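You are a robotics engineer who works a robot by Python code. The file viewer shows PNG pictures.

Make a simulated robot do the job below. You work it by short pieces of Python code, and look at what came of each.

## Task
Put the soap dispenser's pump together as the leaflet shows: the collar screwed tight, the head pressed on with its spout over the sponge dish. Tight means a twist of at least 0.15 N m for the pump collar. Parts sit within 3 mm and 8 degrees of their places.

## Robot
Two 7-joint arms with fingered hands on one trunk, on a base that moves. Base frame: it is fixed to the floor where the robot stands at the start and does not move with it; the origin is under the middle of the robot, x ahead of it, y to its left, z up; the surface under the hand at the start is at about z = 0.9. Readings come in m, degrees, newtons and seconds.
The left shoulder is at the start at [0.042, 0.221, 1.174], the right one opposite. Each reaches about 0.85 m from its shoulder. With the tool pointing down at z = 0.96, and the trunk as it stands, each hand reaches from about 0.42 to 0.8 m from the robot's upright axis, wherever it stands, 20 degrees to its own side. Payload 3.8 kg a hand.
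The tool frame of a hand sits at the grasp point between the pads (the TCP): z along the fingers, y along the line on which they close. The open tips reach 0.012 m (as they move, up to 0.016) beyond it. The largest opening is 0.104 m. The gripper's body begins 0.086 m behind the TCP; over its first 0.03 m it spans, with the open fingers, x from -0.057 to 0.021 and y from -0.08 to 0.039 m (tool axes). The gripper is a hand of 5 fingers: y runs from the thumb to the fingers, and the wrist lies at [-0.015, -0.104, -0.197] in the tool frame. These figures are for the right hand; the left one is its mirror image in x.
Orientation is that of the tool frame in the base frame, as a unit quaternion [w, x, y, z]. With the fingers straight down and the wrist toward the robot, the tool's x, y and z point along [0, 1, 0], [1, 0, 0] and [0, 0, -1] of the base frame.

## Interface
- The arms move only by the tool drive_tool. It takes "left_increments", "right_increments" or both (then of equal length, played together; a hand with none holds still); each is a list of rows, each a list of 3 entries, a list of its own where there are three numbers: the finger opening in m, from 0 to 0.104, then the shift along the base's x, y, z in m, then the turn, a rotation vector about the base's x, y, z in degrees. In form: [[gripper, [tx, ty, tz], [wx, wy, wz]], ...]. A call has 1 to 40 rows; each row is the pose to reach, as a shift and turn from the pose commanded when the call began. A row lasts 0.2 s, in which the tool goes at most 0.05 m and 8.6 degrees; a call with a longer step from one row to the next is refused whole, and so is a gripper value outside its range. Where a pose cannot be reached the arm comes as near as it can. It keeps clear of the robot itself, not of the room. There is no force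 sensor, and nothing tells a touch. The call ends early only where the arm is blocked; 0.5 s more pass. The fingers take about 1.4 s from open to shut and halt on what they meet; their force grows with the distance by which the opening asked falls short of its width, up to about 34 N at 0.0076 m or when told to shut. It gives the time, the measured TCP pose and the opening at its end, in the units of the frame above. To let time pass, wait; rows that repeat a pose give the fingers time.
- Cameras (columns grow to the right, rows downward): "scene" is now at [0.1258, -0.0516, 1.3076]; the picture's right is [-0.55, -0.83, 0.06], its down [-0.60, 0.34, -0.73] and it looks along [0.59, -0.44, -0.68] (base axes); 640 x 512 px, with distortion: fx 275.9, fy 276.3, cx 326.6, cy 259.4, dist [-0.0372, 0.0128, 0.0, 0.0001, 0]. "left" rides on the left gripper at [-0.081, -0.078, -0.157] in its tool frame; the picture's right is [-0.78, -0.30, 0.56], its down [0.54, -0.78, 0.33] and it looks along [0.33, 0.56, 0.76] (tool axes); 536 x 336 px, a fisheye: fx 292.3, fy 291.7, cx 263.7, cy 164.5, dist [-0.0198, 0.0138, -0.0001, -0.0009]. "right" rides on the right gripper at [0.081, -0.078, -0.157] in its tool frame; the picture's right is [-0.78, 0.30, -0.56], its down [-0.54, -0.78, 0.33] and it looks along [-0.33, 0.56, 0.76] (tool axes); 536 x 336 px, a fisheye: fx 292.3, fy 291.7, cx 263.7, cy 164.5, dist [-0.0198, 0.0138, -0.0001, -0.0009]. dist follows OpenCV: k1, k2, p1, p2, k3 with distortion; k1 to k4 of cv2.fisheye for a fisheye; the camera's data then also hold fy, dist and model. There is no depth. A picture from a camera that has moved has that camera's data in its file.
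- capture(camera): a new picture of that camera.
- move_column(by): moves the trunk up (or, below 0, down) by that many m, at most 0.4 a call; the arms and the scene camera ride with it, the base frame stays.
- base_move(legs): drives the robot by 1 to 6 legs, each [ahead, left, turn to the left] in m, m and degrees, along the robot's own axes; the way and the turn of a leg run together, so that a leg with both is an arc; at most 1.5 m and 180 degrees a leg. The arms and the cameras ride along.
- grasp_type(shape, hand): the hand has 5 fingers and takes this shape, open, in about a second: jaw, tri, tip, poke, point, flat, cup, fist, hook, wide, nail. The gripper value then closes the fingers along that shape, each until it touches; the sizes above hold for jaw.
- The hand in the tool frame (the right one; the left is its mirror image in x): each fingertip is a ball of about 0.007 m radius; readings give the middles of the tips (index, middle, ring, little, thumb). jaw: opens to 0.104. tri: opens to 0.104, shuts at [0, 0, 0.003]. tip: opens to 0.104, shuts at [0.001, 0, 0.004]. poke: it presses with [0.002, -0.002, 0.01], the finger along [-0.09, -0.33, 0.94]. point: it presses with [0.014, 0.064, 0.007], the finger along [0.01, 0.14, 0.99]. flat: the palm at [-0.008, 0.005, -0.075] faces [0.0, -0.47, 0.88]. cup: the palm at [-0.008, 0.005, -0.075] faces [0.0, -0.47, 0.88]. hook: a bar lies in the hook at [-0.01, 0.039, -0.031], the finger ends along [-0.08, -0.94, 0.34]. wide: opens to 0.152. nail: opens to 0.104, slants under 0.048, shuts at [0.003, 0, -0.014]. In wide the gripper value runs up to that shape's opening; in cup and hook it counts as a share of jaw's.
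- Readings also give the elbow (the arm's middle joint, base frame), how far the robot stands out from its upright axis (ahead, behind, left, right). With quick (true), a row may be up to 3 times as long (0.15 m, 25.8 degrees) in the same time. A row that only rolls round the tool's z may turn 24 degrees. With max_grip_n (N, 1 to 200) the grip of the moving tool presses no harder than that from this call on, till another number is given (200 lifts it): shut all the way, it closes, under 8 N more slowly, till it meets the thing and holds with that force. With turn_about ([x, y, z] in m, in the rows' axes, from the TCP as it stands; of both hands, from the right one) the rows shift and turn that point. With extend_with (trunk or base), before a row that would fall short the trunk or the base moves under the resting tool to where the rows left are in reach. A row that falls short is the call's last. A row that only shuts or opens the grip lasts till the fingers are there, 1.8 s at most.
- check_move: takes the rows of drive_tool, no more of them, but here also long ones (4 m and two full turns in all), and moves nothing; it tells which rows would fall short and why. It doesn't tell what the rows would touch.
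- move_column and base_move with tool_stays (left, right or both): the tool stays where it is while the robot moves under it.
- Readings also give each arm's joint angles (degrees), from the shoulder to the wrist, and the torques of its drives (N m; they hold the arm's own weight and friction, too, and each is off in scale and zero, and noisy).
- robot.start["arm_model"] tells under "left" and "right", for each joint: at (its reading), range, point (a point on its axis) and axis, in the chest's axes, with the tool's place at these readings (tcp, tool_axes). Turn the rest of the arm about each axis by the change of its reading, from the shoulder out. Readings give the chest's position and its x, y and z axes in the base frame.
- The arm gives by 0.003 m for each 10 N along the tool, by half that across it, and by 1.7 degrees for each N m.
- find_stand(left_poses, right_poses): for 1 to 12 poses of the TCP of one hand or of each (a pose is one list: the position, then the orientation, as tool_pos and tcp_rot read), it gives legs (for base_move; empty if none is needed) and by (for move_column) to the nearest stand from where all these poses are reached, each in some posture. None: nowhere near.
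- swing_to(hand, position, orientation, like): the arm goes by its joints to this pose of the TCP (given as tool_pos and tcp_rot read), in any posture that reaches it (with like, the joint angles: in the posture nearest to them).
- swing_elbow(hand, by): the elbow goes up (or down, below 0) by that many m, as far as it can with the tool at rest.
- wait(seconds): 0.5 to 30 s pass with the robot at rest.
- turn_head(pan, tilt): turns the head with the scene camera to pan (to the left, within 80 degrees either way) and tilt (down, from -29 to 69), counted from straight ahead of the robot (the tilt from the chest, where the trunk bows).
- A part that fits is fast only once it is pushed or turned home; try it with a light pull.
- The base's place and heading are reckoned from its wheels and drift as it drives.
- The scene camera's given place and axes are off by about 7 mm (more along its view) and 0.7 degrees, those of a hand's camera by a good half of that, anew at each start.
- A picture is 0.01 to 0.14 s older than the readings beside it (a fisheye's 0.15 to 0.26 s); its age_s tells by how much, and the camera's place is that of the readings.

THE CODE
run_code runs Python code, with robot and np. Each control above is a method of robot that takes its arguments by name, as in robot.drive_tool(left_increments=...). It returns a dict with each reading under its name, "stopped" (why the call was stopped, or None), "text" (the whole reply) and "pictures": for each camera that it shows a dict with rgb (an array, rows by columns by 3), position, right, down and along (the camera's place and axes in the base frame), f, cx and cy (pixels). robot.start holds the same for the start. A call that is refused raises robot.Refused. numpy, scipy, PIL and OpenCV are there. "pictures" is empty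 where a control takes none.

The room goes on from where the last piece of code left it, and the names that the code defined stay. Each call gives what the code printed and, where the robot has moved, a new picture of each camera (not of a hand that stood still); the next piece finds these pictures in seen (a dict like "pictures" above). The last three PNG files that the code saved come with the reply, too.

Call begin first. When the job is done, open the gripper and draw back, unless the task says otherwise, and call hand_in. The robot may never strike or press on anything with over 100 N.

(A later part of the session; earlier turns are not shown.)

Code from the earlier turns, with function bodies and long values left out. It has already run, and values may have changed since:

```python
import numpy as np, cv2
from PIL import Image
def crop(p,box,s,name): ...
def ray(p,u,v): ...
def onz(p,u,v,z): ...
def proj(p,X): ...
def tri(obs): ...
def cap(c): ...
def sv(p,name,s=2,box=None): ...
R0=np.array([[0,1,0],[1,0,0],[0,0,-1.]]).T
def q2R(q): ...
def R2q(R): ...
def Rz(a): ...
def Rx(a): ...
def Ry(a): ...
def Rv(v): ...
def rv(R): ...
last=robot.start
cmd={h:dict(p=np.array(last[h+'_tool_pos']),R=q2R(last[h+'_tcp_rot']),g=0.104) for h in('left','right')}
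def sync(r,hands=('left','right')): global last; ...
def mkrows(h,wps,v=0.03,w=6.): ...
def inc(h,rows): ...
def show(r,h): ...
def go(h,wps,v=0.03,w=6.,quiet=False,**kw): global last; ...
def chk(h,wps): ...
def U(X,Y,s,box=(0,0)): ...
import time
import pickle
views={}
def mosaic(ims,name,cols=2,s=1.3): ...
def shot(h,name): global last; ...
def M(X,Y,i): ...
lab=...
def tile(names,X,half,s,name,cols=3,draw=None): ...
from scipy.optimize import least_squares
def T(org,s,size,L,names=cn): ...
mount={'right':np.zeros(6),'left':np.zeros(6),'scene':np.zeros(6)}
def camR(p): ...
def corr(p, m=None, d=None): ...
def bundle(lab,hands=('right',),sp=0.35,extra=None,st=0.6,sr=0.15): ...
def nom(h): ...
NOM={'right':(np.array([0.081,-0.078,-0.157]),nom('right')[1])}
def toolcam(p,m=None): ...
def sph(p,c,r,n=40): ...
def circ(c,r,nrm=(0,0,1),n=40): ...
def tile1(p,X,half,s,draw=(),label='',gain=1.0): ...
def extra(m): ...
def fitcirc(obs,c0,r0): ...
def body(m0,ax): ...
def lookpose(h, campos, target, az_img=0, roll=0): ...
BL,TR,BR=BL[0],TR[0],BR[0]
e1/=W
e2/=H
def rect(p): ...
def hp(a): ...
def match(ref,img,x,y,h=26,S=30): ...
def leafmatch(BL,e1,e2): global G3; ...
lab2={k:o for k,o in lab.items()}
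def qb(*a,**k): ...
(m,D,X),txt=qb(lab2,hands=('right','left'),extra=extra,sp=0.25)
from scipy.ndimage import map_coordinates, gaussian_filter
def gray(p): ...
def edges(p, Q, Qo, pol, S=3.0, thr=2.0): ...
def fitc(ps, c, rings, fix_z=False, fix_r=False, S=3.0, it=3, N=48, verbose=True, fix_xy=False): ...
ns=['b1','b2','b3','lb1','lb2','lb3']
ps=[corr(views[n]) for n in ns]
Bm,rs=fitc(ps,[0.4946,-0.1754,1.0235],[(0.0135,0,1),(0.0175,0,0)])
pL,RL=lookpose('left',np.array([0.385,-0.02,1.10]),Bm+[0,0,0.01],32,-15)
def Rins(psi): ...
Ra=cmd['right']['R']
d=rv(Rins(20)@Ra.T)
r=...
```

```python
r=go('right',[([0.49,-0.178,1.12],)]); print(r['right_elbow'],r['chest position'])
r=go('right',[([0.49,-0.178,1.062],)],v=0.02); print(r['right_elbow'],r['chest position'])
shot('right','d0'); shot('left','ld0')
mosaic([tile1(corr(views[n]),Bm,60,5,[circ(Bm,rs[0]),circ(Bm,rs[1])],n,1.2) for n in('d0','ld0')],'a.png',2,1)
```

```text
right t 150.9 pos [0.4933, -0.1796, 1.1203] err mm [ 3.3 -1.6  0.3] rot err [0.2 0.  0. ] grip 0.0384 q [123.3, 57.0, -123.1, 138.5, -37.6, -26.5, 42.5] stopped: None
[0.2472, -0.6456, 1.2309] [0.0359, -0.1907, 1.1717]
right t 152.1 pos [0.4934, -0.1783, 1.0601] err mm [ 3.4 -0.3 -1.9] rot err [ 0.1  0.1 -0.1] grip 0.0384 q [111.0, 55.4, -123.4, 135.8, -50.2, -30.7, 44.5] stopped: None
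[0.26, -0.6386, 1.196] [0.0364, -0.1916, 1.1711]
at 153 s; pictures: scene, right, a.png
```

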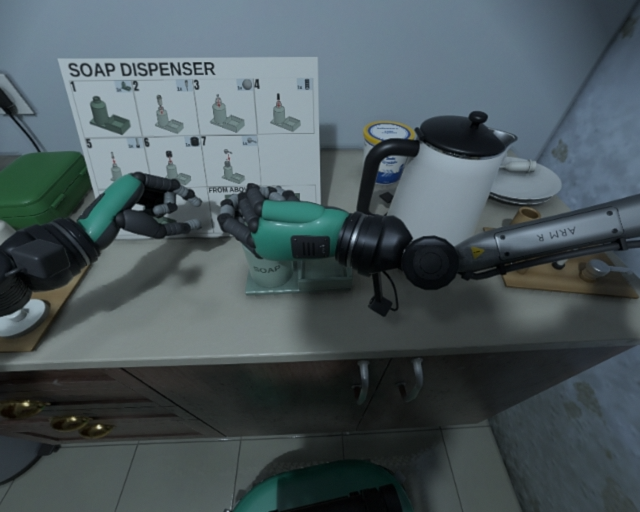

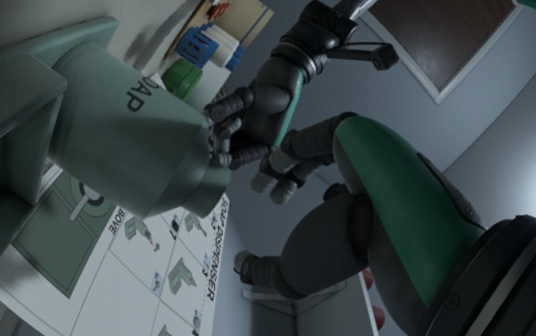

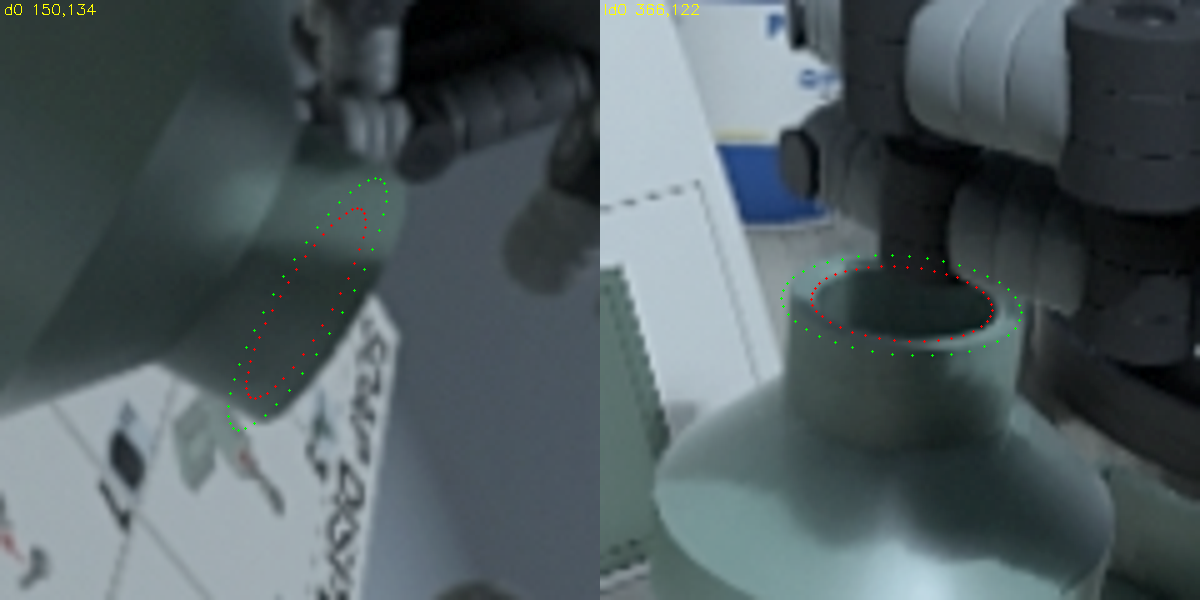

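```python
r=go('right',[([0.49,-0.178,1.12],)]); shot('right','d1')
r=go('right',[([0.50,-0.178,1.17],Rins(20)@Ry(-15))]); shot('right','d2'); print(r['right_elbow'])
r=go('right',[([0.51,-0.19,1.19],Rv(d*0.66)@Ra)]); shot('right','d3')
from scipy.sparse import lil_matrix
def bundle(lab,hands=('right','left'),sp=0.3,extra=None,st=0.6,sr=0.15,verbose=True):
    vn=sorted({n for o in lab.values() for n in o}); pn=list(lab); nh=len(hands)
    X0=np.concatenate([tri([(corr(views[n]),*uv) for n,uv in lab[k].items()])[0] for k in pn])
    I={n:[i for i,k in enumerate(pn) if n in lab[k]] for n in vn}; O={n:np.array([lab[pn[i]][n] for i in I[n]]) for n in vn}
    o1=6*nh;o2=o1+6*len(vn)
    def unpack(x):
        m=dict(mount); m.update({h:x[6*i:6*i+6] for i,h in enumerate(hands)})
        return m,dict(zip(vn,x[o1:o2].reshape(-1,6))),x[o2:].reshape(-1,3)/1000
    def f(x):
        m,D,X=unpack(x)
        res=[((np.atleast_2d(proj(corr(views[n],m[views[n]['hand']],D[n]),X[I[n]]))-O[n])/sp).ravel() for n in vn]
        res+=[m[h]/np.array([3,3,3,.3,.3,.3]) for h in hands]+[D[n]/np.array([st]*3+[sr]*3) for n in vn]
        if extra: res.append(np.array(extra(m)))
        return np.concatenate(res)
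    x0=np.concatenate([mount[h] for h in hands]+[views[n].get('d',np.zeros(6)) for n in vn]+[X0*1000])
    nr=len(f(x0)); S=lil_matrix((nr,len(x0))); k=0
    for j,n in enumerate(vn):
        for i in I[n]: S[k:k+2,:o1]=1;S[k:k+2,o1+6*j:o1+6*j+6]=1;S[k:k+2,o2+3*i:o2+3*i+3]=1;k+=2
    for i in range(o2): S[k,i]=1;k+=1
    S[k:,:o1]=1
    from scipy.optimize._numdiff import approx_derivative,group_columns
    S=S.tocsr(); grp=group_columns(S); x=x0
    for it in range(12):
        r_=f(x); J=approx_derivative(f,x,method='2-point',abs_step=1e-4,sparsity=(S,grp)).toarray(); w=1/(1+(r_/3)**2)
        A=J.T@(w[:,None]*J); dx=-np.linalg.solve(A,J.T@(w*r_)); x=x+dx
        if np.abs(dx).max()<0.005: break
    sd=np.sqrt(np.diag(np.linalg.inv(A))); m,D,X=unpack(x); X=dict(zip(pn,X))
    for i,h in enumerate(hands): print(h,'mount',np.round(m[h],2),'+-',np.round(sd[6*i:6*i+6],2))
    if verbose:
        for n in vn: print(n,np.round(D[n],2),'rms',np.round(np.sqrt(np.mean((np.atleast_2d(proj(corr(views[n],m[views[n]['hand']],D[n]),[X[pn[i]] for i in I[n]]))-O[n])**2)),2))
    return m,D,X
Lp=np.array([X[k] for k in X if k[0]=='L']); cL=Lp.mean(0); nL=np.linalg.svd(Lp-cL)[2][2]; print(np.round((Lp-cL)@nL*1000,1))
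e1=e1-nL*(e1@nL);e1/=np.linalg.norm(e1); e2=e2-nL*(e2@nL)-e1*(e2@e1);e2/=np.linalg.norm(e2); BL=BL-nL*((BL-cL)@nL)
ln=['b0','b1','b2','b3','lb0','lb1','lb2','lb3','d0','d1','d2','d3','ld0']
_m=match
def match(ref,img,x,y,h=26,S=14): return _m(ref,img,x,y,h,S)
LL=leafmatch(BL,e1,e2); print({k:len(o) for k,o in LL.items()})
lab2={k:o for k,o in lab.items()}; lab2.update(LL)
t0=time.time(); m,D,X=bundle(lab2,extra=extra,sp=0.25); print(time.time()-t0)
```

```text
right t 153.9 pos [0.4932, -0.1794, 1.1208] err mm [ 3.2 -1.4  0.8] rot err [-0.   0.2 -0.1] grip 0.0384 q [121.3, 57.2, -121.9, 138.1, -37.5, -26.1, 41.6] stopped: None
right t 155.5 pos [0.5026, -0.176, 1.172] err mm [2.6 2.  2. ] rot err [ 0.2 -0.2 -0.1] grip 0.0384 q [115.5, 57.4, -115.9, 135.9, -54.5, -31.9, 45.5] stopped: None
[0.2504, -0.6447, 1.215]
right t 158.5 pos [0.5132, -0.1891, 1.1903] err mm [3.2 0.9 0.3] rot err [ 0.2  0.  -0.2] grip 0.0384 q [128.4, 41.6, -102.2, 137.3, 21.8, -67.3, 45.9] stopped: None
[-0.1  0.4 -0.4  0.4 -0.3  0.4 -0.1 -0.1 -0.1 -0.2 -0.1 -0.1 -0.   0.2
  0.3]
{'L0': 8, 'L1': 9, 'L2': 8, 'L3': 9, 'L4': 9, 'L5': 7, 'L6': 3, 'L8': 5, 'L9': 8, 'L10': 9, 'L11': 9, 'L12': 6, 'L13': 6, 'L14': 9, 'L15': 10, 'L16': 9, 'L17': 9, 'L18': 9}
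right mount [ 1.62 -1.08  3.02  0.15 -0.17  0.53] +- [0.39 0.41 0.65 0.09 0.09 0.09]
left mount [ 1.48  0.63 -3.22 -0.14  0.07 -0.14] +- [0.95 0.95 0.83 0.14 0.14 0.11]
b0 [ 0.35  0.2  -0.5  -0.04  0.06  0.06] rms 0.08
b1 [-0.79  0.51  0.95  0.14 -0.02  0.07] rms 0.08
b2 [ 0.01 -0.17 -0.27 -0.14  0.09  0.01] rms 0.04
b3 [ 1.12  0.15 -0.15  0.02 -0.01 -0.1 ] rms 0.07
c0 [-0.13 -0.16  0.38 -0.02  0.11 -0.06] rms 0.37
c1 [ 0.15 -0.4   0.21 -0.   -0.02 -0.1 ] rms 0.25
c2 [ 0.25  0.3  -0.32 -0.11 -0.16  0.03] rms 0.64
c3 [-0.9  -0.56 -0.34 -0.1   0.13 -0.04] rms 0.27
c4 [-0.23  0.27 -0.6   0.12 -0.19 -0.1 ] rms 0.22
c5 [ 0.47  0.15  0.8  -0.09  0.11  0.23] rms 0.39
d0 [ 0.27  0.02  0.24 -0.04 -0.   -0.02] rms 0.04
d1 [-0.1  -0.13  0.16  0.06 -0.04 -0.05] rms 0.04
d2 [-0.65 -0.78 -0.22  0.03 -0.09  0.01] rms 0.07
d3 [ 0.21 -0.02 -0.1   0.08  0.03 -0.05] rms 0.08
lb0 [-0.12  0.34 -0.09  0.12  0.    0.08] rms 0.06
lb1 [-0.8   0.01  0.11 -0.13  0.07 -0.07] rms 0.07
lb2 [ 0.44 -0.4   0.01  0.01  0.04  0.04] rms 0.11
lb3 [-0.04 -0.05  0.18 -0.02 -0.   -0.02] rms 0.05
ld0 [ 0.12  0.24 -0.16  0.02 -0.    0.  ] rms 0.07
p0 [-0.04 -0.11  0.32 -0.05 -0.    0.07] rms 0.44
p1 [-0.03  0.28 -0.27  0.09 -0.01 -0.05] rms 0.13
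p2 [ 0.32  0.18 -0.1   0.05 -0.07  0.01] rms 0.52
p9 [-0.13  0.27 -0.07  0.09  0.01 -0.03] rms 0.11
q0 [ 0.26  0.04 -0.12 -0.02 -0.01  0.13] rms 0.24
q1 [ 0.03 -0.41  0.2  -0.1  -0.03 -0.02] rms 0.38
q2 [-0.07 -0.1  -0.49  0.03  0.   -0.1 ] rms 0.22
q3 [-0.09  0.19  0.48 -0.03 -0.11  0.05] rms 0.22
3.0638208389282227
at 159 s; pictures: scene, right
```

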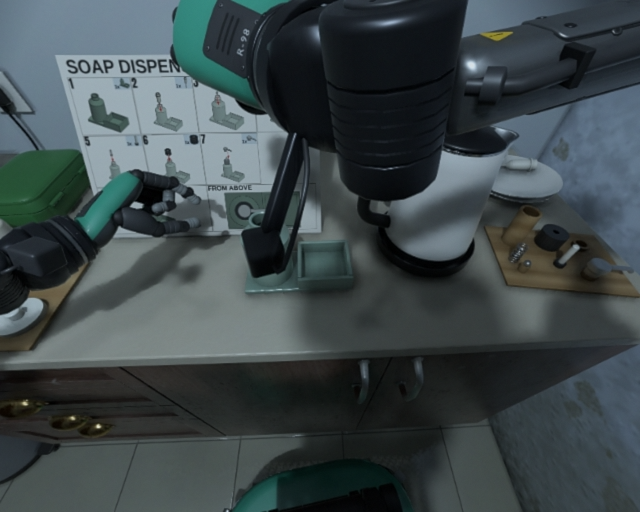

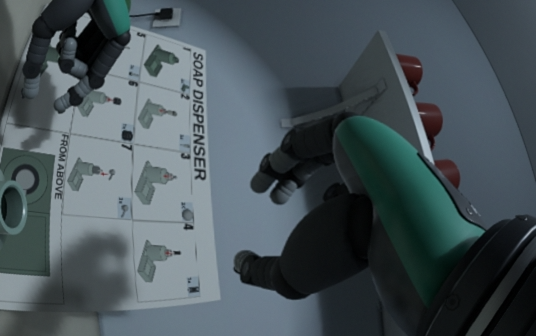

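```python
mount['right']=m['right'].copy(); mount['left']=m['left'].copy()
for n in D: views[n]['d']=D[n]
ns=['b1','b2','b3','lb1','lb2','lb3','d1','d2','ld0']; ps=[corr(views[n]) for n in ns]
Bm,rs=fitc(ps,Bm,[(0.0135,0,1),(0.0178,0,0)])
mosaic([tile1(corr(views[n]),Bm,36,6,[circ(Bm,rs[0]),circ(Bm,rs[1])],n,1.2) for n in ['b2','b3','d0','d1','lb3','ld0']],'a.png',3,1)
print({k:X[k] for k in X if k[0]!='L'})
r=go('right',[([0.48,-0.22,1.23],Rz(-20)@R0),([0.45,-0.45,1.25],Rz(-20)@R0),([0.50,-0.70,1.2],Rz(-25)@R0)]); print(r['right_elbow'])
r=go('left',[(cmd['left']['p']+[-0.03,0.02,0.06],)])
r=robot.move_column(by=-0.05,tool_stays='both'); print(r['text'])
```

```text
c [ 0.4928 -0.1763  1.024 ] r [0.0132 0.0176] n 689 med res 0.48
{'hole': array([ 0.4739, -0.7009,  0.9387]), 'stand': array([ 0.493 , -0.6347,  0.9793]), 'ball': array([ 0.4218, -0.6093,  0.9273]), 'head': array([ 0.3909, -0.7191,  0.9371]), 'piston': array([ 0.4204, -0.6831,  0.9575]), 'spring': array([ 0.4467, -0.6082,  0.944 ]), 'mouth': array([ 0.6276, -0.798 ,  0.9431]), 'tubetip': array([ 0.7062, -0.7227,  0.921 ]), 'flange': array([ 0.6367, -0.7896,  0.9417]), 'joint': array([ 0.6732, -0.755 ,  0.93  ]), 'flange2': array([ 0.7007, -0.8143,  0.9377]), 'joint2': array([ 0.7221, -0.7676,  0.9284]), 'mouth2': array([ 0.6952, -0.8256,  0.9399])}
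right t 166.2 pos [0.5021, -0.699, 1.1991] err mm [ 2.1  1.  -0.9] rot err [-0.1  0.1 -0.2] grip 0.0384 q [131.7, 81.9, -89.5, 92.1, 75.4, -93.6, 30.2] stopped: None
[0.133, -0.6943, 1.21]
left t 168.1 pos [0.5162, -0.0537, 1.0734] err mm [ 2.1 -4.7  0.6] rot err [-0.1 -0.2 -0.2] grip 0.0187 q [122.0, 85.5, -126.3, 132.1, 165.0, 7.8, -48.7] stopped: None
time_s: 172.9
left_tool_pos: [0.5146, -0.0537, 1.0742]
left_tcp_rot: [0.433, 0.744, 0.507, -0.047]
left_grip_width: 0.0187
left_shape: tip
left_fingertips: [[0.0009, 0.0167, 0.0045], [0.0091, -0.0038, -0.0468], [0.0243, -0.0063, -0.0546], [0.0358, -0.0079, -0.0616], [-0.0009, -0.0178, 0.0032]]
left_joint angles: [137.8, 85.0, -140.9, 132.7, 164.7, 8.0, -47.0]
left_joint torques: [7.15, -4.77, 6.47, 1.96, 0.08, 0.16, 0.0]
left_elbow: [0.1214, 0.321, 1.1842]
left hand out of reach, approached as far as the arm can: row 1
right_tool_pos: [0.5022, -0.6993, 1.1991]
right_tcp_rot: [0.001, 0.844, 0.536, -0.001]
right_grip_width: 0.0384
right_shape: tri
right_fingertips: [[0.009, 0.0272, 0.0046], [-0.0088, 0.0265, 0.0041], [-0.0251, -0.007, -0.0559], [-0.0362, -0.0078, -0.062], [-0.0001, -0.0274, 0.0035]]
right_joint angles: [118.4, 81.9, -75.6, 92.5, 73.5, -94.5, 29.9]
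right_joint torques: [11.0, -7.85, 10.14, -0.14, -0.14, 0.45, 0.01]
right_elbow: [0.1377, -0.6968, 1.2033]
trunk travel left (down, up): [-0.245, 0.211]
robot x, y, heading: [0.0298, -0.1917, -0.1]
stands out: [0.528, 0.35, 0.58, 0.574]
chest position: [0.0352, -0.1897, 1.1757]
chest axes: [[0.9933, -0.0001, -0.1153], [0.0001, 1.0, 0.0], [0.1153, 0.0, 0.9933]]
head pan, tilt: [-10.0, 42.0]
at 173 s; pictures: scene, right, left, a.png
```

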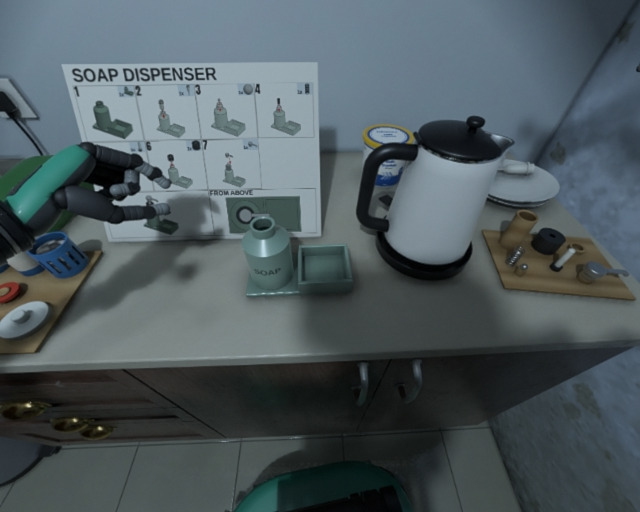

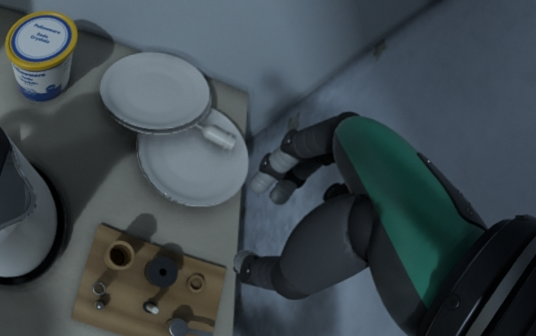

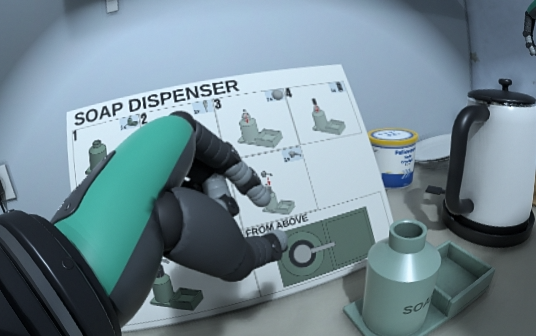

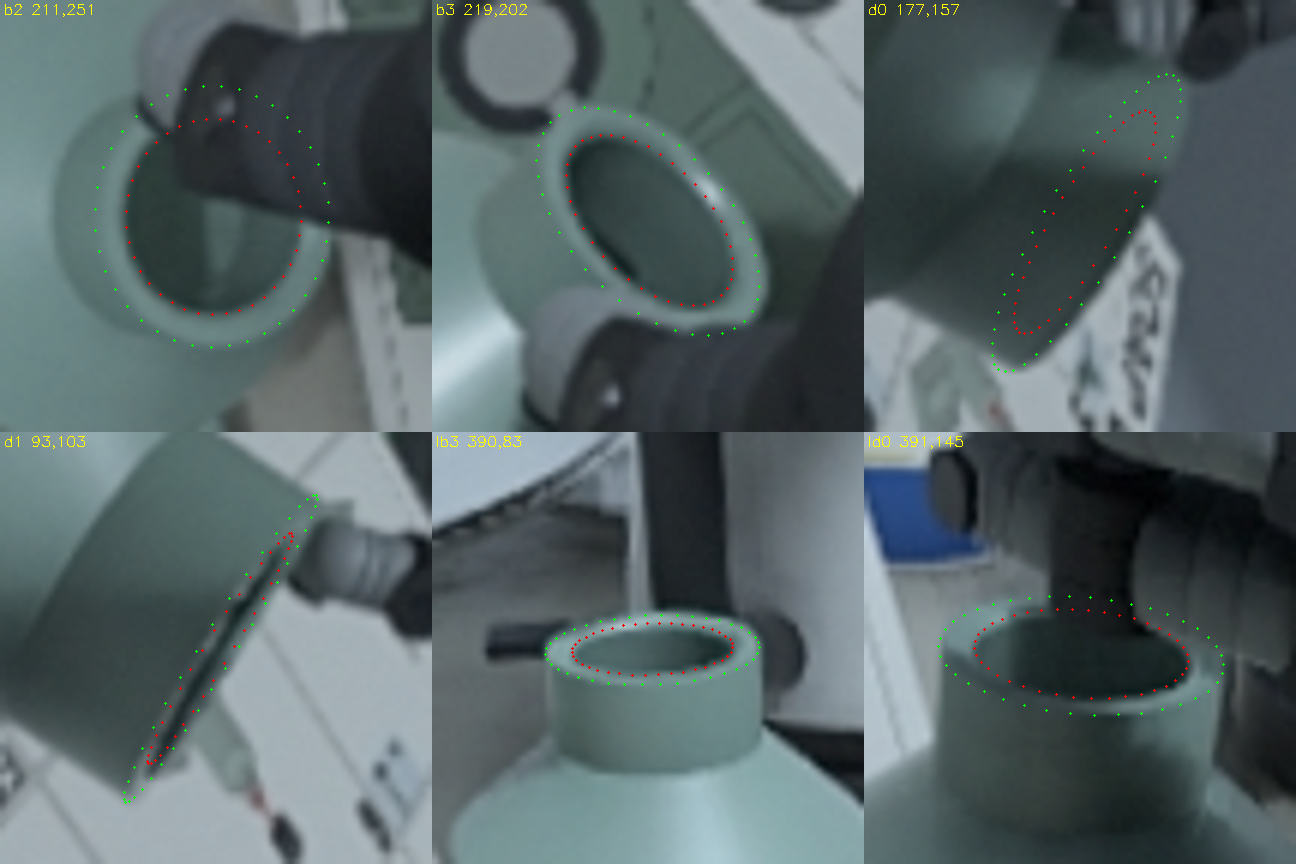

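```python
sync(r)
r=go('left',[([0.49,0.06,1.19],Rz(-40)@Ry(-15)@R0)]); print(r['left_elbow'])
r=robot.move_column(by=-0.05,tool_stays='both'); sync(r); print(r['text'])
```

```text
left t 173.6 pos [0.5164, -0.0529, 1.0728] err mm [  26.4 -112.9 -117.2] rot err [-40.9  -4.5  13.4] grip 0.0187 q [137.2, 84.9, -140.4, 132.4, 163.9, 7.8, -46.2] stopped: None
[0.123, 0.3168, 1.1843]
time_s: 174.6
left_tool_pos: [0.5181, -0.0543, 1.0734]
left_tcp_rot: [0.436, 0.743, 0.506, -0.043]
left_grip_width: 0.0187
left_shape: tip
left_fingertips: [[0.0009, 0.0167, 0.0045], [0.0091, -0.0038, -0.0468], [0.0243, -0.0063, -0.0546], [0.0358, -0.0079, -0.0616], [-0.0009, -0.0178, 0.0032]]
left_joint angles: [138.5, 84.8, -141.1, 132.6, 162.9, 8.1, -45.0]
left_joint torques: [6.52, -4.55, 6.54, 1.33, -0.05, 0.22, 0.14]
left_elbow: [0.125, 0.3198, 1.1784]
left hand out of reach, approached as far as the arm can: row 1
right_tool_pos: [0.5021, -0.6993, 1.2005]
right_tcp_rot: [0.001, 0.844, 0.536, -0.001]
right_grip_width: 0.0384
right_shape: tri
right_fingertips: [[0.009, 0.0272, 0.0046], [-0.0088, 0.0265, 0.0041], [-0.0251, -0.007, -0.0559], [-0.0362, -0.0078, -0.062], [-0.0001, -0.0274, 0.0035]]
right_joint angles: [118.2, 81.5, -74.4, 92.0, 73.4, -95.3, 29.7]
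right_joint torques: [9.71, -6.81, 9.72, 0.53, -0.19, 0.62, 0.08]
right_elbow: [0.1406, -0.6976, 1.2007]
trunk travel left (down, up): [-0.241, 0.215]
robot x, y, heading: [0.0298, -0.1917, -0.1]
stands out: [0.528, 0.35, 0.58, 0.574]
chest position: [0.0364, -0.1913, 1.1718]
chest axes: [[0.9929, -0.0001, -0.1192], [0.0001, 1.0, 0.0], [0.1192, 0.0, 0.9929]]
head pan, tilt: [-10.0, 42.0]
at 175 s; pictures: scene
```

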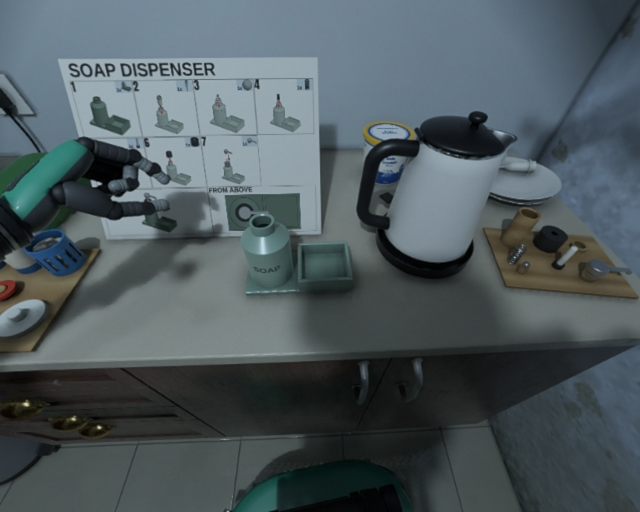

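```python
AM=robot.start['arm_model']
def fk(h,q,r=None,full=False):
    r=r or last; a=AM[h]; Rr=np.eye(3); t=np.zeros(3); pts=[]
    for i in range(7):
        ax_=np.array(a['axis'][i]);ax_=ax_/np.linalg.norm(ax_); pt=np.array(a['point'][i]); pts.append(Rr@pt+t)
        Ri=Rv(ax_*(q[i]-a['at'][i])); t=t+Rr@(pt-Ri@pt); Rr=Rr@Ri
    Cx=np.array(r['chest axes']).T; c=np.array(r['chest position'])
    p=c+Cx@(Rr@np.array(a['tcp'])+t); R=Cx@Rr@np.array(a['tool_axes']).T
    if full: return p,R,[c+Cx@x for x in pts]
    return p,R
print(fk('left',last['left_joint angles'])[0],last['left_tool_pos'])
qa=np.array(last['left_joint angles']); qb_=np.array([85.1,98.6,-54.6,117.8,121.0,-55.6,-20.3])
for t in np.linspace(0,1,9):
    p,R,J=fk('left',qa+(qb_-qa)*t,full=True); print(p,'cam',p+R@NOM['left'][0],'wrist',J[5],'elbow',J[3])
_go=go
def go(h,wps,v=0.03,w=6.,quiet=False,**kw):
    global last
    rows=mkrows(h,wps,v,w)
    while rows:
        n=min(40,len(rows))
        for i in range(n):
            if np.linalg.norm(rv(rows[i][2]@cmd[h]['R'].T))>150: n=i;break
        ch,rows=rows[:n],rows[n:]
        r=robot.drive_tool(**{h+'_increments':inc(h,ch)},**kw); last=r
        cmd[h]['g']=ch[-1][0]
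        odd=[l for l in r['text'].split('\n') if l.split(':')[0] not in r]
        if r['stopped'] or any('reach' in l or 'short' in l or 'block' in l for l in odd):
            r['stopped']=r['stopped'] or ' | '.join(odd)
            print('STOPPED',r['stopped'],odd,'wanted',ch[-1][1]); sync(r,(h,)); break
        if odd: print('note:',odd)
        cmd[h]['p'],cmd[h]['R']=ch[-1][1],ch[-1][2]
    if not quiet: show(r,h)
    return r
```

```text
[ 0.5177 -0.0539  1.0735] [0.5181, -0.0543, 1.0734]
[ 0.5177 -0.0539  1.0735] cam [0.3579 0.0054 1.1643] wrist [0.3685 0.1047 1.1246] elbow [0.1248 0.3191 1.18  ]
[ 0.5136 -0.0548  1.0985] cam [0.3545 0.0179 1.1803] wrist [0.3765 0.1163 1.143 ] elbow [0.1198 0.3201 1.1747]
[ 0.5083 -0.0481  1.1173] cam [0.351  0.0331 1.1946] wrist [0.382  0.1309 1.1626] elbow [0.1133 0.3211 1.171 ]
[ 0.5027 -0.0347  1.1302] cam [0.3474 0.05   1.2077] wrist [0.3846 0.1478 1.1833] elbow [0.1055 0.322  1.1689]
[ 0.4974 -0.0148  1.1383] cam [0.3434 0.068  1.2203] wrist [0.3843 0.1662 1.2052] elbow [0.0969 0.3228 1.1687]
[0.4924 0.011  1.143 ] cam [0.339  0.0863 1.2331] wrist [0.3809 0.1852 1.2283] elbow [0.0876 0.3233 1.1705]
[0.4871 0.0422 1.1463] cam [0.3341 0.1042 1.2466] wrist [0.3746 0.2035 1.2529] elbow [0.0781 0.3234 1.1744]
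[0.4807 0.078  1.1503] cam [0.3286 0.1208 1.2613] wrist [0.3656 0.2201 1.279 ] elbow [0.0688 0.3231 1.1803]
[0.4723 0.1171 1.1569] cam [0.3226 0.1355 1.2774] wrist [0.3542 0.2339 1.3066] elbow [0.06   0.3224 1.1881]
at 175 s; pictures: none, as the robot has not moved
```

```python
r=robot.swing_to(hand='left',position=[0.47,0.117,1.164],orientation=R2q(Rz(-40)@Ry(-20)@R0),like=qb_.tolist()); sync(r); show(r,'left')
r=robot.move_column(by=-0.05,tool_stays='both'); sync(r); print(r['text'])
ax=X['joint2']-X['mouth2']; ax/=np.linalg.norm(ax)
az=np.degrees(np.arctan2(ax[1],ax[0])); el=np.degrees(np.arcsin(ax[2])); print(ax,az,el)
Rp=Rz(az-90)@Rx(el)@Ry(-5)@R0
G=X['mouth2']+0.032*ax; print(G)
chk('right',[(G+[-0.01,-0.02,0.08],Rp),(G,Rp)])
```

```text
left t 177.9 pos [0.4694, 0.1172, 1.1628] err mm [0. 0. 0.] rot err [0. 0. 0.] grip 0.0187 q [95.7, 97.6, -64.1, 117.6, 119.7, -57.6, -19.3] stopped: None
time_s: 179.5
left_tool_pos: [0.4698, 0.1169, 1.1643]
left_tcp_rot: [0.156, 0.893, 0.416, 0.075]
left_grip_width: 0.0187
left_shape: tip
left_fingertips: [[0.0009, 0.0167, 0.0045], [0.0091, -0.0038, -0.0468], [0.0243, -0.0063, -0.0546], [0.0358, -0.0079, -0.0616], [-0.0009, -0.0178, 0.0032]]
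left_joint angles: [100.2, 95.1, -56.0, 114.9, 120.5, -65.7, -14.8]
left_joint torques: [4.3, 0.81, 5.88, -0.21, 0.4, 0.98, 0.09]
left_elbow: [0.0883, 0.3238, 1.1415]
right_tool_pos: [0.5024, -0.7001, 1.201]
right_tcp_rot: [0.001, 0.844, 0.536, -0.001]
right_grip_width: 0.0384
right_shape: tri
right_fingertips: [[0.009, 0.0272, 0.0046], [-0.0088, 0.0265, 0.0041], [-0.0251, -0.007, -0.0559], [-0.0362, -0.0078, -0.062], [-0.0001, -0.0274, 0.0035]]
right_joint angles: [121.4, 77.5, -66.5, 87.8, 71.6, -103.0, 26.7]
right_joint torques: [10.03, -6.49, 8.78, 1.13, -0.12, 0.53, 0.12]
right_elbow: [0.1693, -0.692, 1.1688]
trunk travel left (down, up): [-0.2, 0.257]
robot x, y, heading: [0.0297, -0.1917, -0.1]
stands out: [0.527, 0.35, 0.577, 0.574]
chest position: [0.051, -0.1908, 1.1286]
chest axes: [[0.9857, -0.0001, -0.1687], [0.0001, 1.0, 0.0], [0.1687, 0.0, 0.9857]]
head pan, tilt: [-10.0, 41.9]
[ 0.4156  0.8923 -0.1763] 65.02740940713683 -10.152814716172527
[ 0.7085 -0.797   0.9343]
every row is in reach
right fingertips at the last pose, as now bent (base frame): [[0.737, -0.8, 0.931], [0.73, -0.816, 0.934], [0.692, -0.805, 0.993], [0.686, -0.813, 1.0], [0.683, -0.785, 0.929]]
at 180 s; pictures: scene, left
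```

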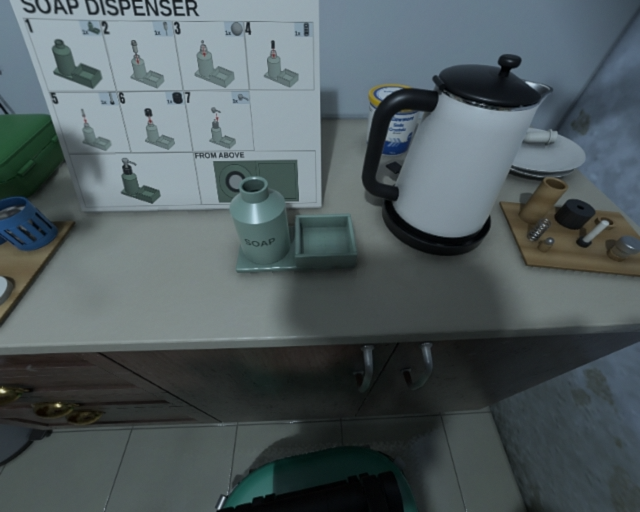

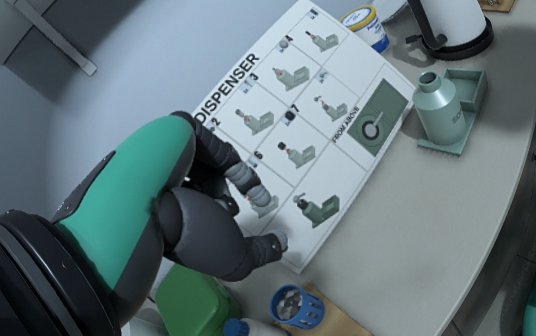

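```python
Tg=G-0.0025*Rp[:,2]
r=go('right',[([0.62,-0.79,1.08],Rp),(Tg-0.06*Rp[:,2],Rp,0.038)]); print(r['right_elbow'])
r=go('right',[(Tg-0.025*Rp[:,2],Rp)],v=0.012); print(r['right_elbow'])
p=shot('right','g0'); q=corr(p); print(p['tips'][[0,1,4]],last['right_tool_pos'], 'axis pt in tool',p['tR'].T@(G-p['tp']))
Image.fromarray(tile1(q,G,90,5,body(X['mouth2'],ax),gain=1.3)).save('a.png')
```

```text
right t 182.4 pos [0.7068, -0.7847, 0.993] err mm [-1.4  0.1 -2.5] rot err [0.2 0.1 0.1] grip 0.038 q [99.3, 51.6, -73.5, 41.2, 59.1, -61.6, 12.5] stopped: None
[0.2911, -0.6259, 1.1299]
right t 183.4 pos [0.7098, -0.7893, 0.9604] err mm [ 1.5  2.3 -0.8] rot err [0.3 0.  0.1] grip 0.038 q [95.7, 51.3, -72.9, 39.6, 59.4, -57.8, 12.5] stopped: None
[0.2936, -0.6196, 1.1161]
[[ 0.009   0.0272  0.0046]
 [-0.0086  0.0261  0.0038]
 [-0.0004 -0.0272  0.0034]] [0.7096, -0.7893, 0.9605] axis pt in tool [-0.0029 -0.0001  0.0272]
at 184 s; pictures: scene, right, a.png
```

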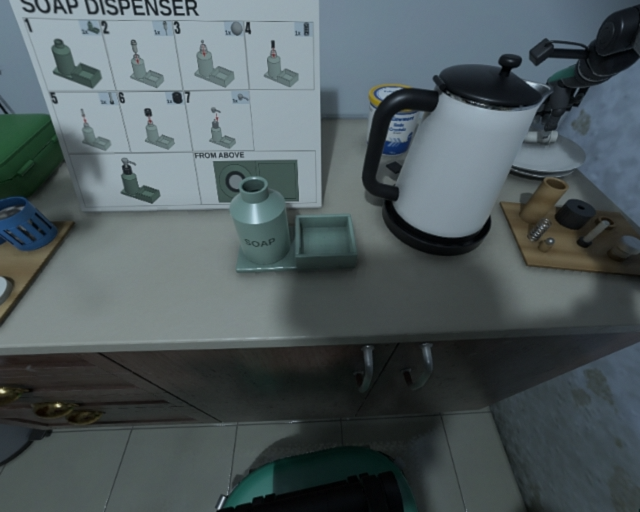

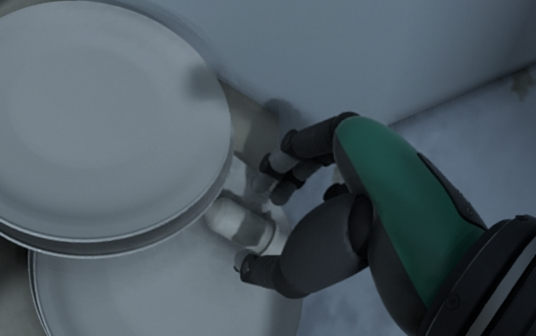

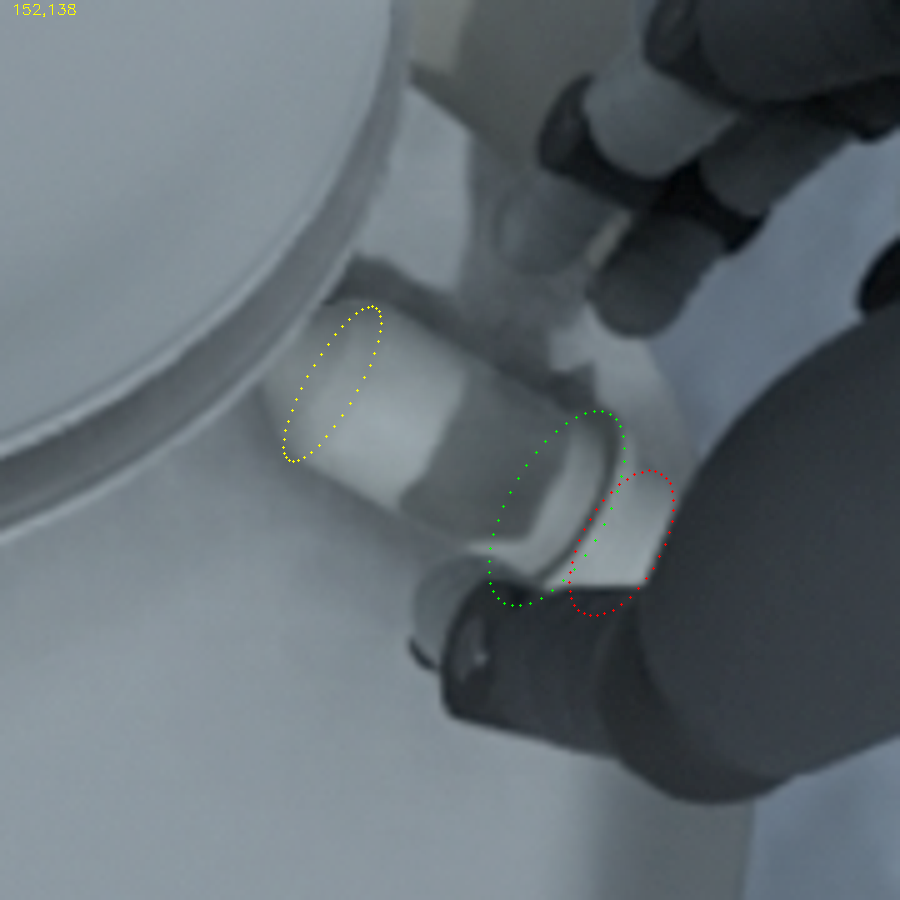

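```python
Tg2=Tg-0.002*Rp[:,0]
r=go('right',[(Tg2-0.008*Rp[:,2],Rp)],v=0.006); print('axis pt in tool',q2R(r['right_tcp_rot']).T@(G-r['right_tool_pos']))
r=go('right',[(Tg2,Rp)],v=0.004); print('axis pt in tool',q2R(r['right_tcp_rot']).T@(G-r['right_tool_pos']))
p=shot('right','g1'); q=corr(p); print(p['tips'][[0,1,4]],'axis pt in tool',p['tR'].T@(G-p['tp']))
Image.fromarray(tile1(q,G,90,5,body(X['mouth2'],ax),gain=1.3)).save('a.png')
```

```text
right t 185.0 pos [0.7085, -0.7954, 0.9454] err mm [0.9 1.4 0.5] rot err [0.3 0.  0.1] grip 0.038 q [97.7, 51.8, -79.6, 38.7, 64.1, -55.0, 12.7] stopped: None
axis pt in tool [ 0.0004 -0.0003  0.0112]
right t 186.0 pos [0.7093, -0.7978, 0.9355] err mm [ 1.7  0.5 -1.6] rot err [0.3 0.  0.1] grip 0.038 q [96.6, 51.7, -79.4, 38.1, 64.3, -54.0, 12.5] stopped: None
axis pt in tool [ 0.0005 -0.0012  0.0011]
[[ 0.009   0.0272  0.0046]
 [-0.0086  0.0261  0.0038]
 [-0.0004 -0.0272  0.0034]] axis pt in tool [ 0.0004 -0.0012  0.0013]
at 186 s; pictures: scene, right, a.png
```

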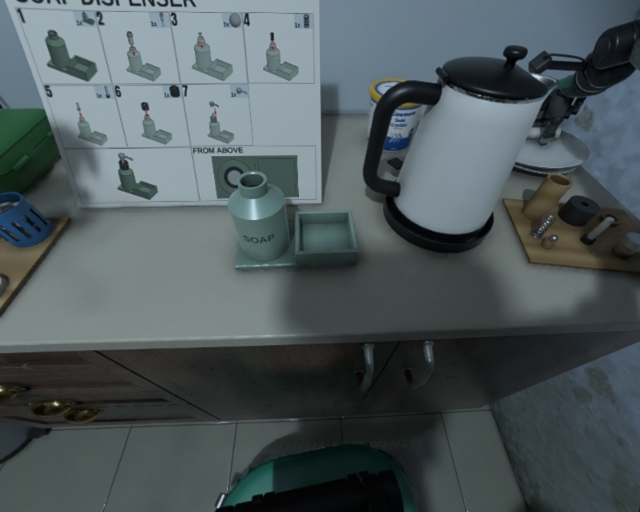

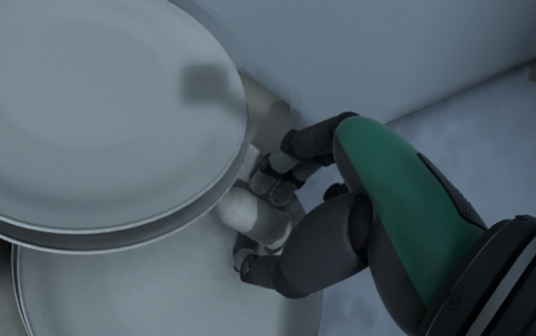

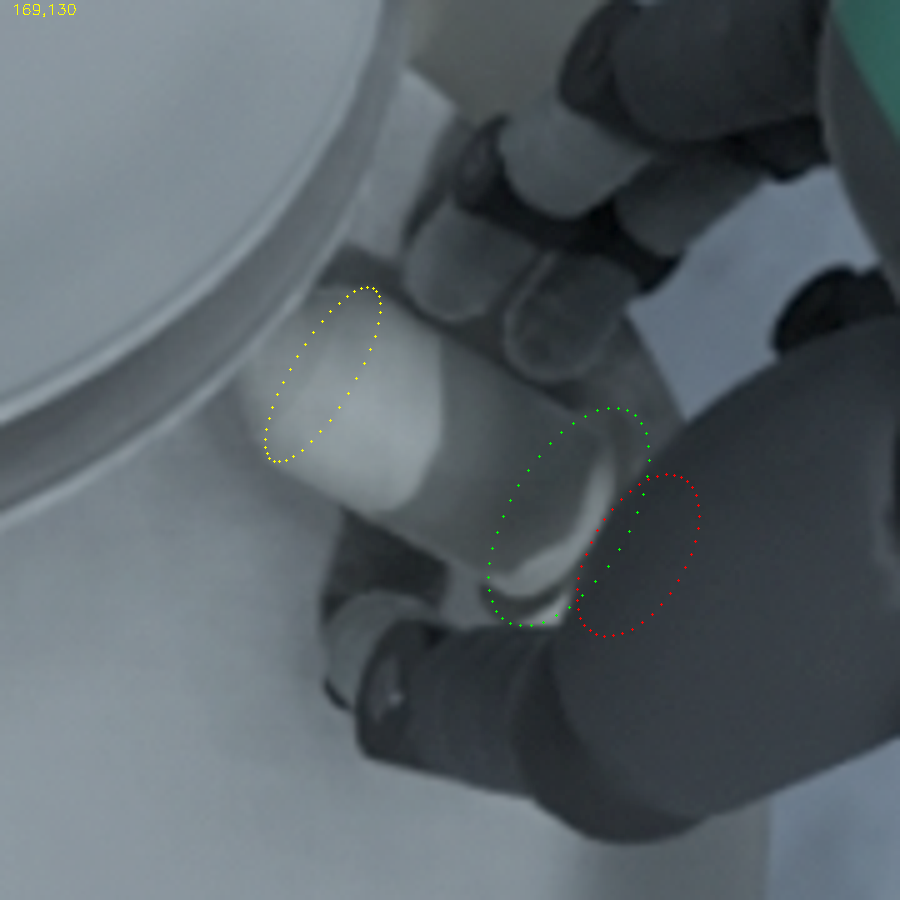

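```python
r=go('right',[(None,None,0.030),(None,None,0.0),(None,),(None,)],max_grip_n=6)
p=shot('right','g2'); print(p['tips'][[0,1,4]].tolist(),last['right_grip_width'])
p0=cmd['right']['p'].copy()
r=go('right',[(p0+[0,0,0.004],)],v=0.004)
p=shot('right','g3'); print(p['tips'][[0,1,4]].tolist(),last['right_grip_width'])
robot.wait(seconds=5)
p=shot('right','g4'); print(p['tips'][[0,1,4]].tolist(),last['right_grip_width'])
mosaic([tile1(views[n],(255,215),55,6,label=n,gain=1.4) for n in('g1','g2','g3','g4')],'a.png',2,1)
```

```text
right t 188.4 pos [0.7094, -0.7977, 0.9357] err mm [ 1.8  0.6 -1.4] rot err [0.3 0.  0.1] grip 0.0233 q [96.7, 51.7, -79.4, 38.1, 64.3, -54.0, 12.5] stopped: None
[[0.0085, 0.0187, 0.0036], [-0.0091, 0.0189, 0.0038], [-0.0006, -0.0181, 0.0031]] 0.023
right t 189.8 pos [0.7099, -0.7968, 0.9409] err mm [ 2.3  1.5 -0.2] rot err [0.3 0.  0.1] grip 0.0237 q [97.1, 51.5, -79.3, 38.1, 64.1, -54.5, 12.5] stopped: None
[[0.0085, 0.0187, 0.0036], [-0.0089, 0.018, 0.0042], [0.0002, -0.0183, 0.0025]] 0.0237
[[0.0085, 0.0187, 0.0036], [-0.0089, 0.018, 0.0042], [-0.0004, -0.0178, 0.0027]] 0.0231
at 196 s; pictures: scene, right, a.png
```

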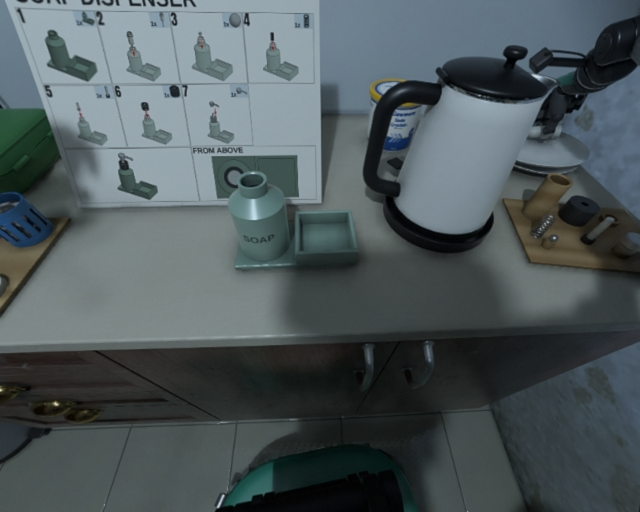

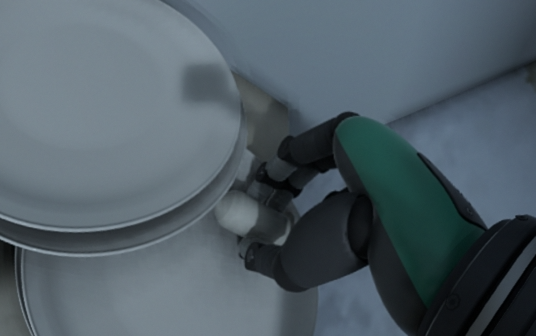

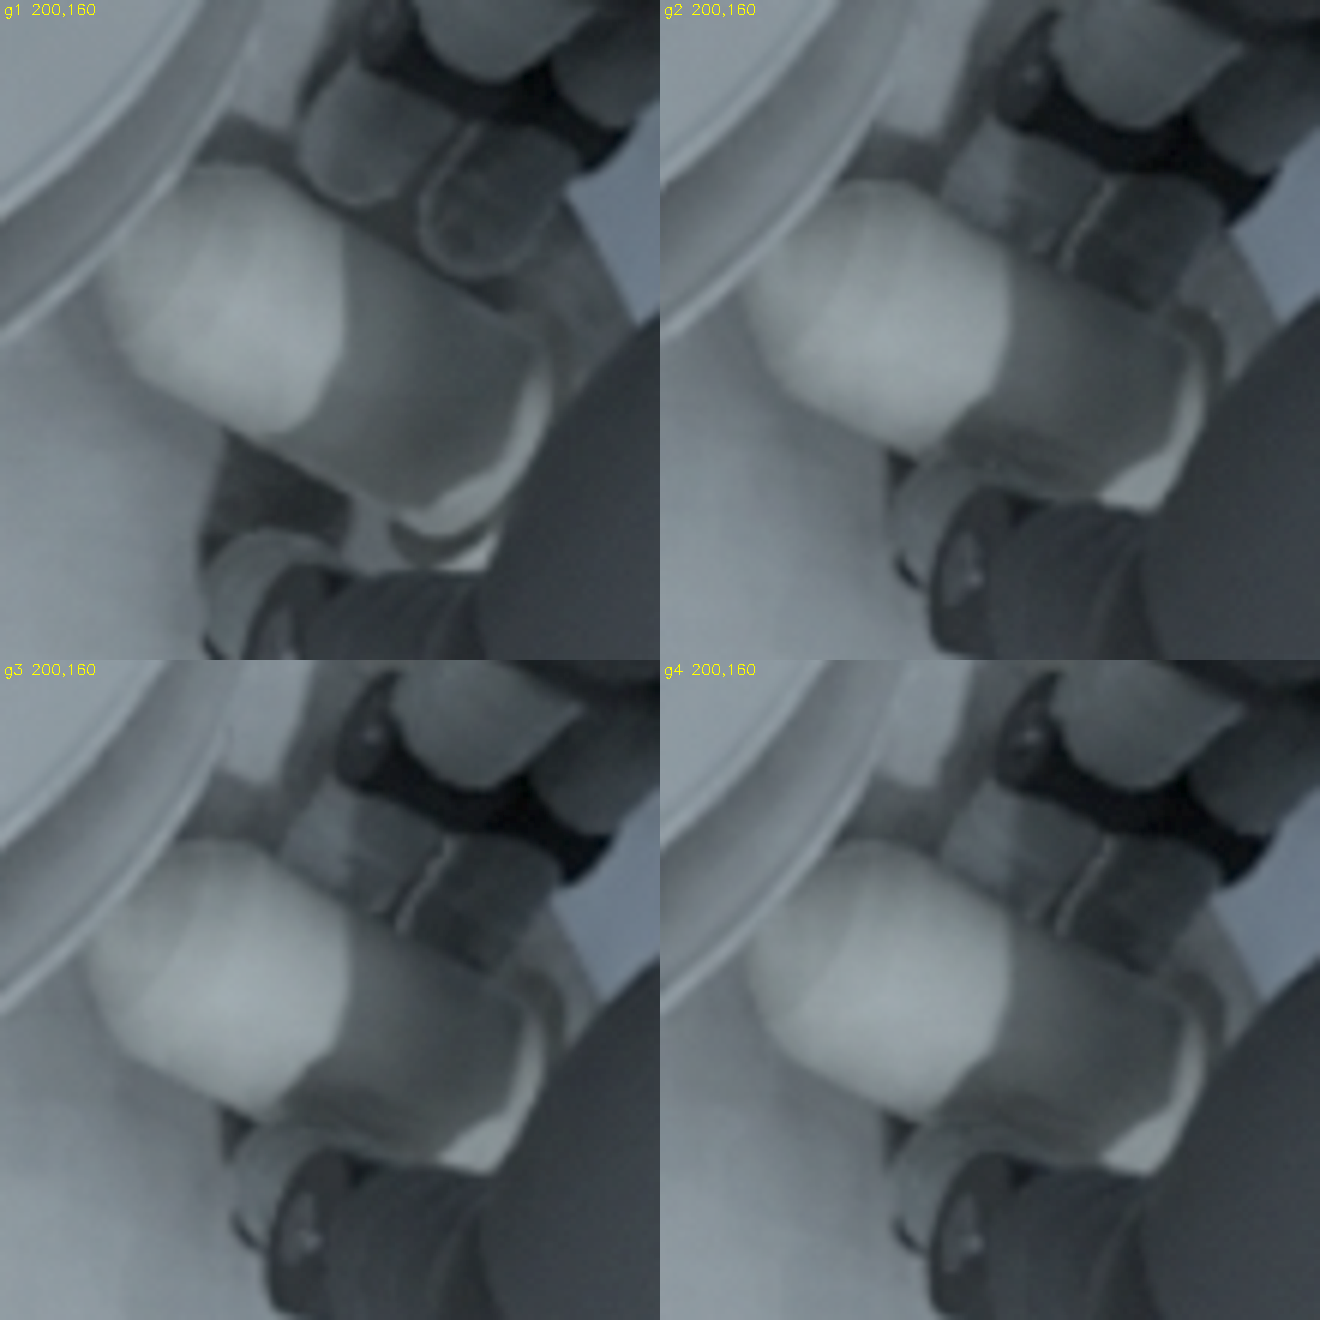

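```python
p1=cmd['right']['p'].copy()
r=go('right',[(p1-ax*0.035+[0,0,0.012],),(p1-ax*0.052+[0,0,0.02],)],v=0.007)
p=shot('right','g5'); print(p['tips'][[0,1,4]].tolist(),last['right_grip_width']); sv(p,'a.png',2)
```

```text
right t 198.1 pos [0.6877, -0.8424, 0.9698] err mm [ 1.7  2.3 -0.4] rot err [0.3 0.  0.1] grip 0.0223 q [100.1, 51.8, -75.8, 29.8, 67.0, -55.5, 1.0] stopped: None
[[0.0086, 0.0176, 0.0038], [-0.0089, 0.018, 0.0042], [0.0014, -0.0186, 0.0023]] 0.0223
at 199 s; pictures: scene, right, a.png
```

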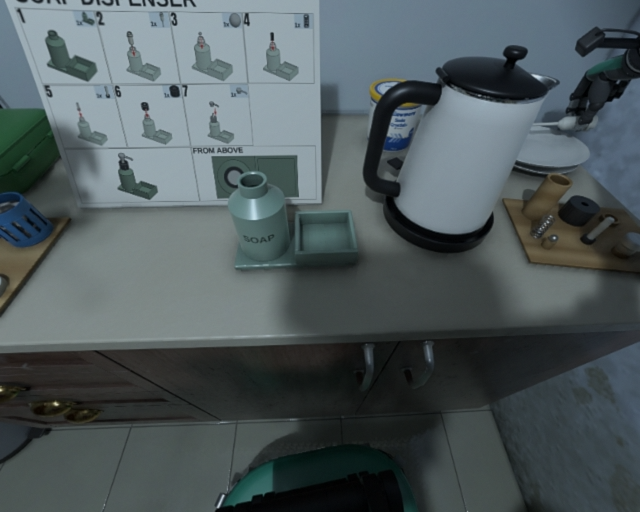

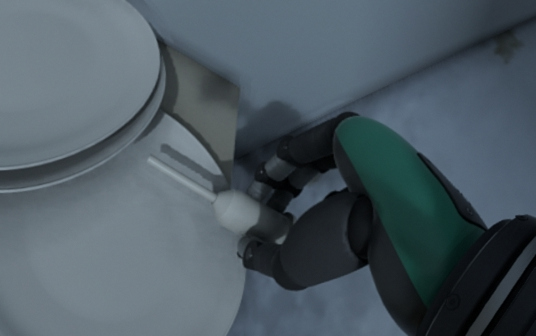

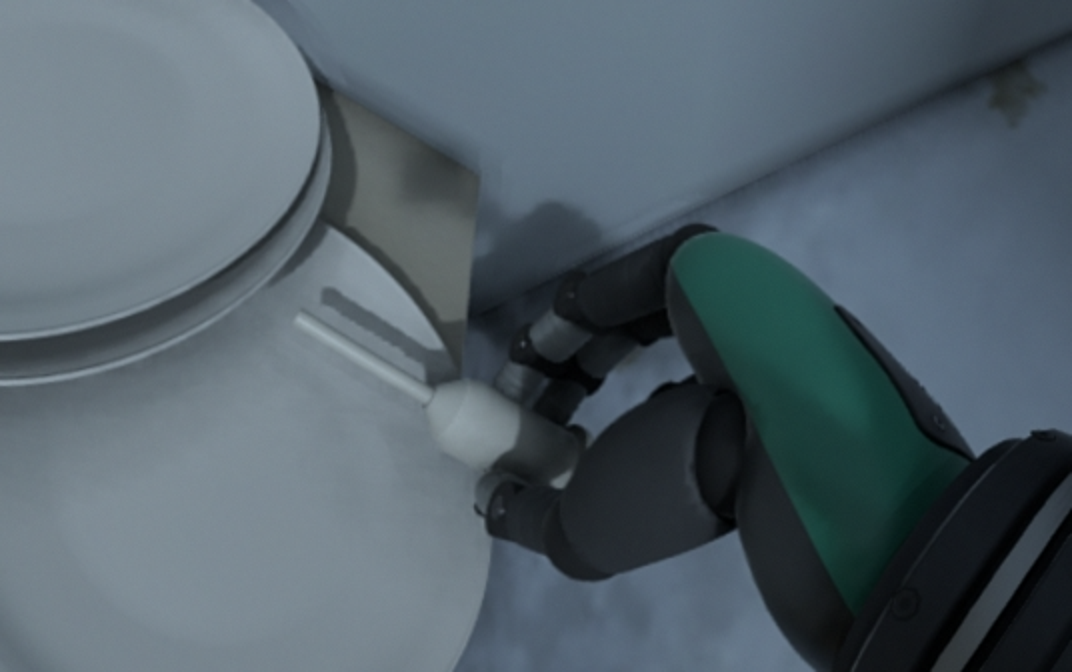

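```python
r=go('right',[([0.65,-0.83,1.0],),([0.62,-0.78,1.03],)],v=0.025)
p=shot('right','g6'); print(p['tips'][[0,1,4]].tolist(),last['right_grip_width'])
mosaic([tile1(views[n],(220,200),82,4,label=n,gain=1.4) for n in('g3','g4','g5','g6')],'a.png',2,1)
```

```text
right t 200.1 pos [0.6202, -0.7792, 1.0285] err mm [ 0.2  0.8 -1.5] rot err [-0.1 -0.2  0. ] grip 0.0228 q [99.1, 73.4, -72.6, 74.6, 59.7, -70.8, 22.3] stopped: None
[[0.0086, 0.0176, 0.0038], [-0.0089, 0.018, 0.0042], [0.0014, -0.0186, 0.0023]] 0.0228
at 201 s; pictures: scene, right, a.png
```

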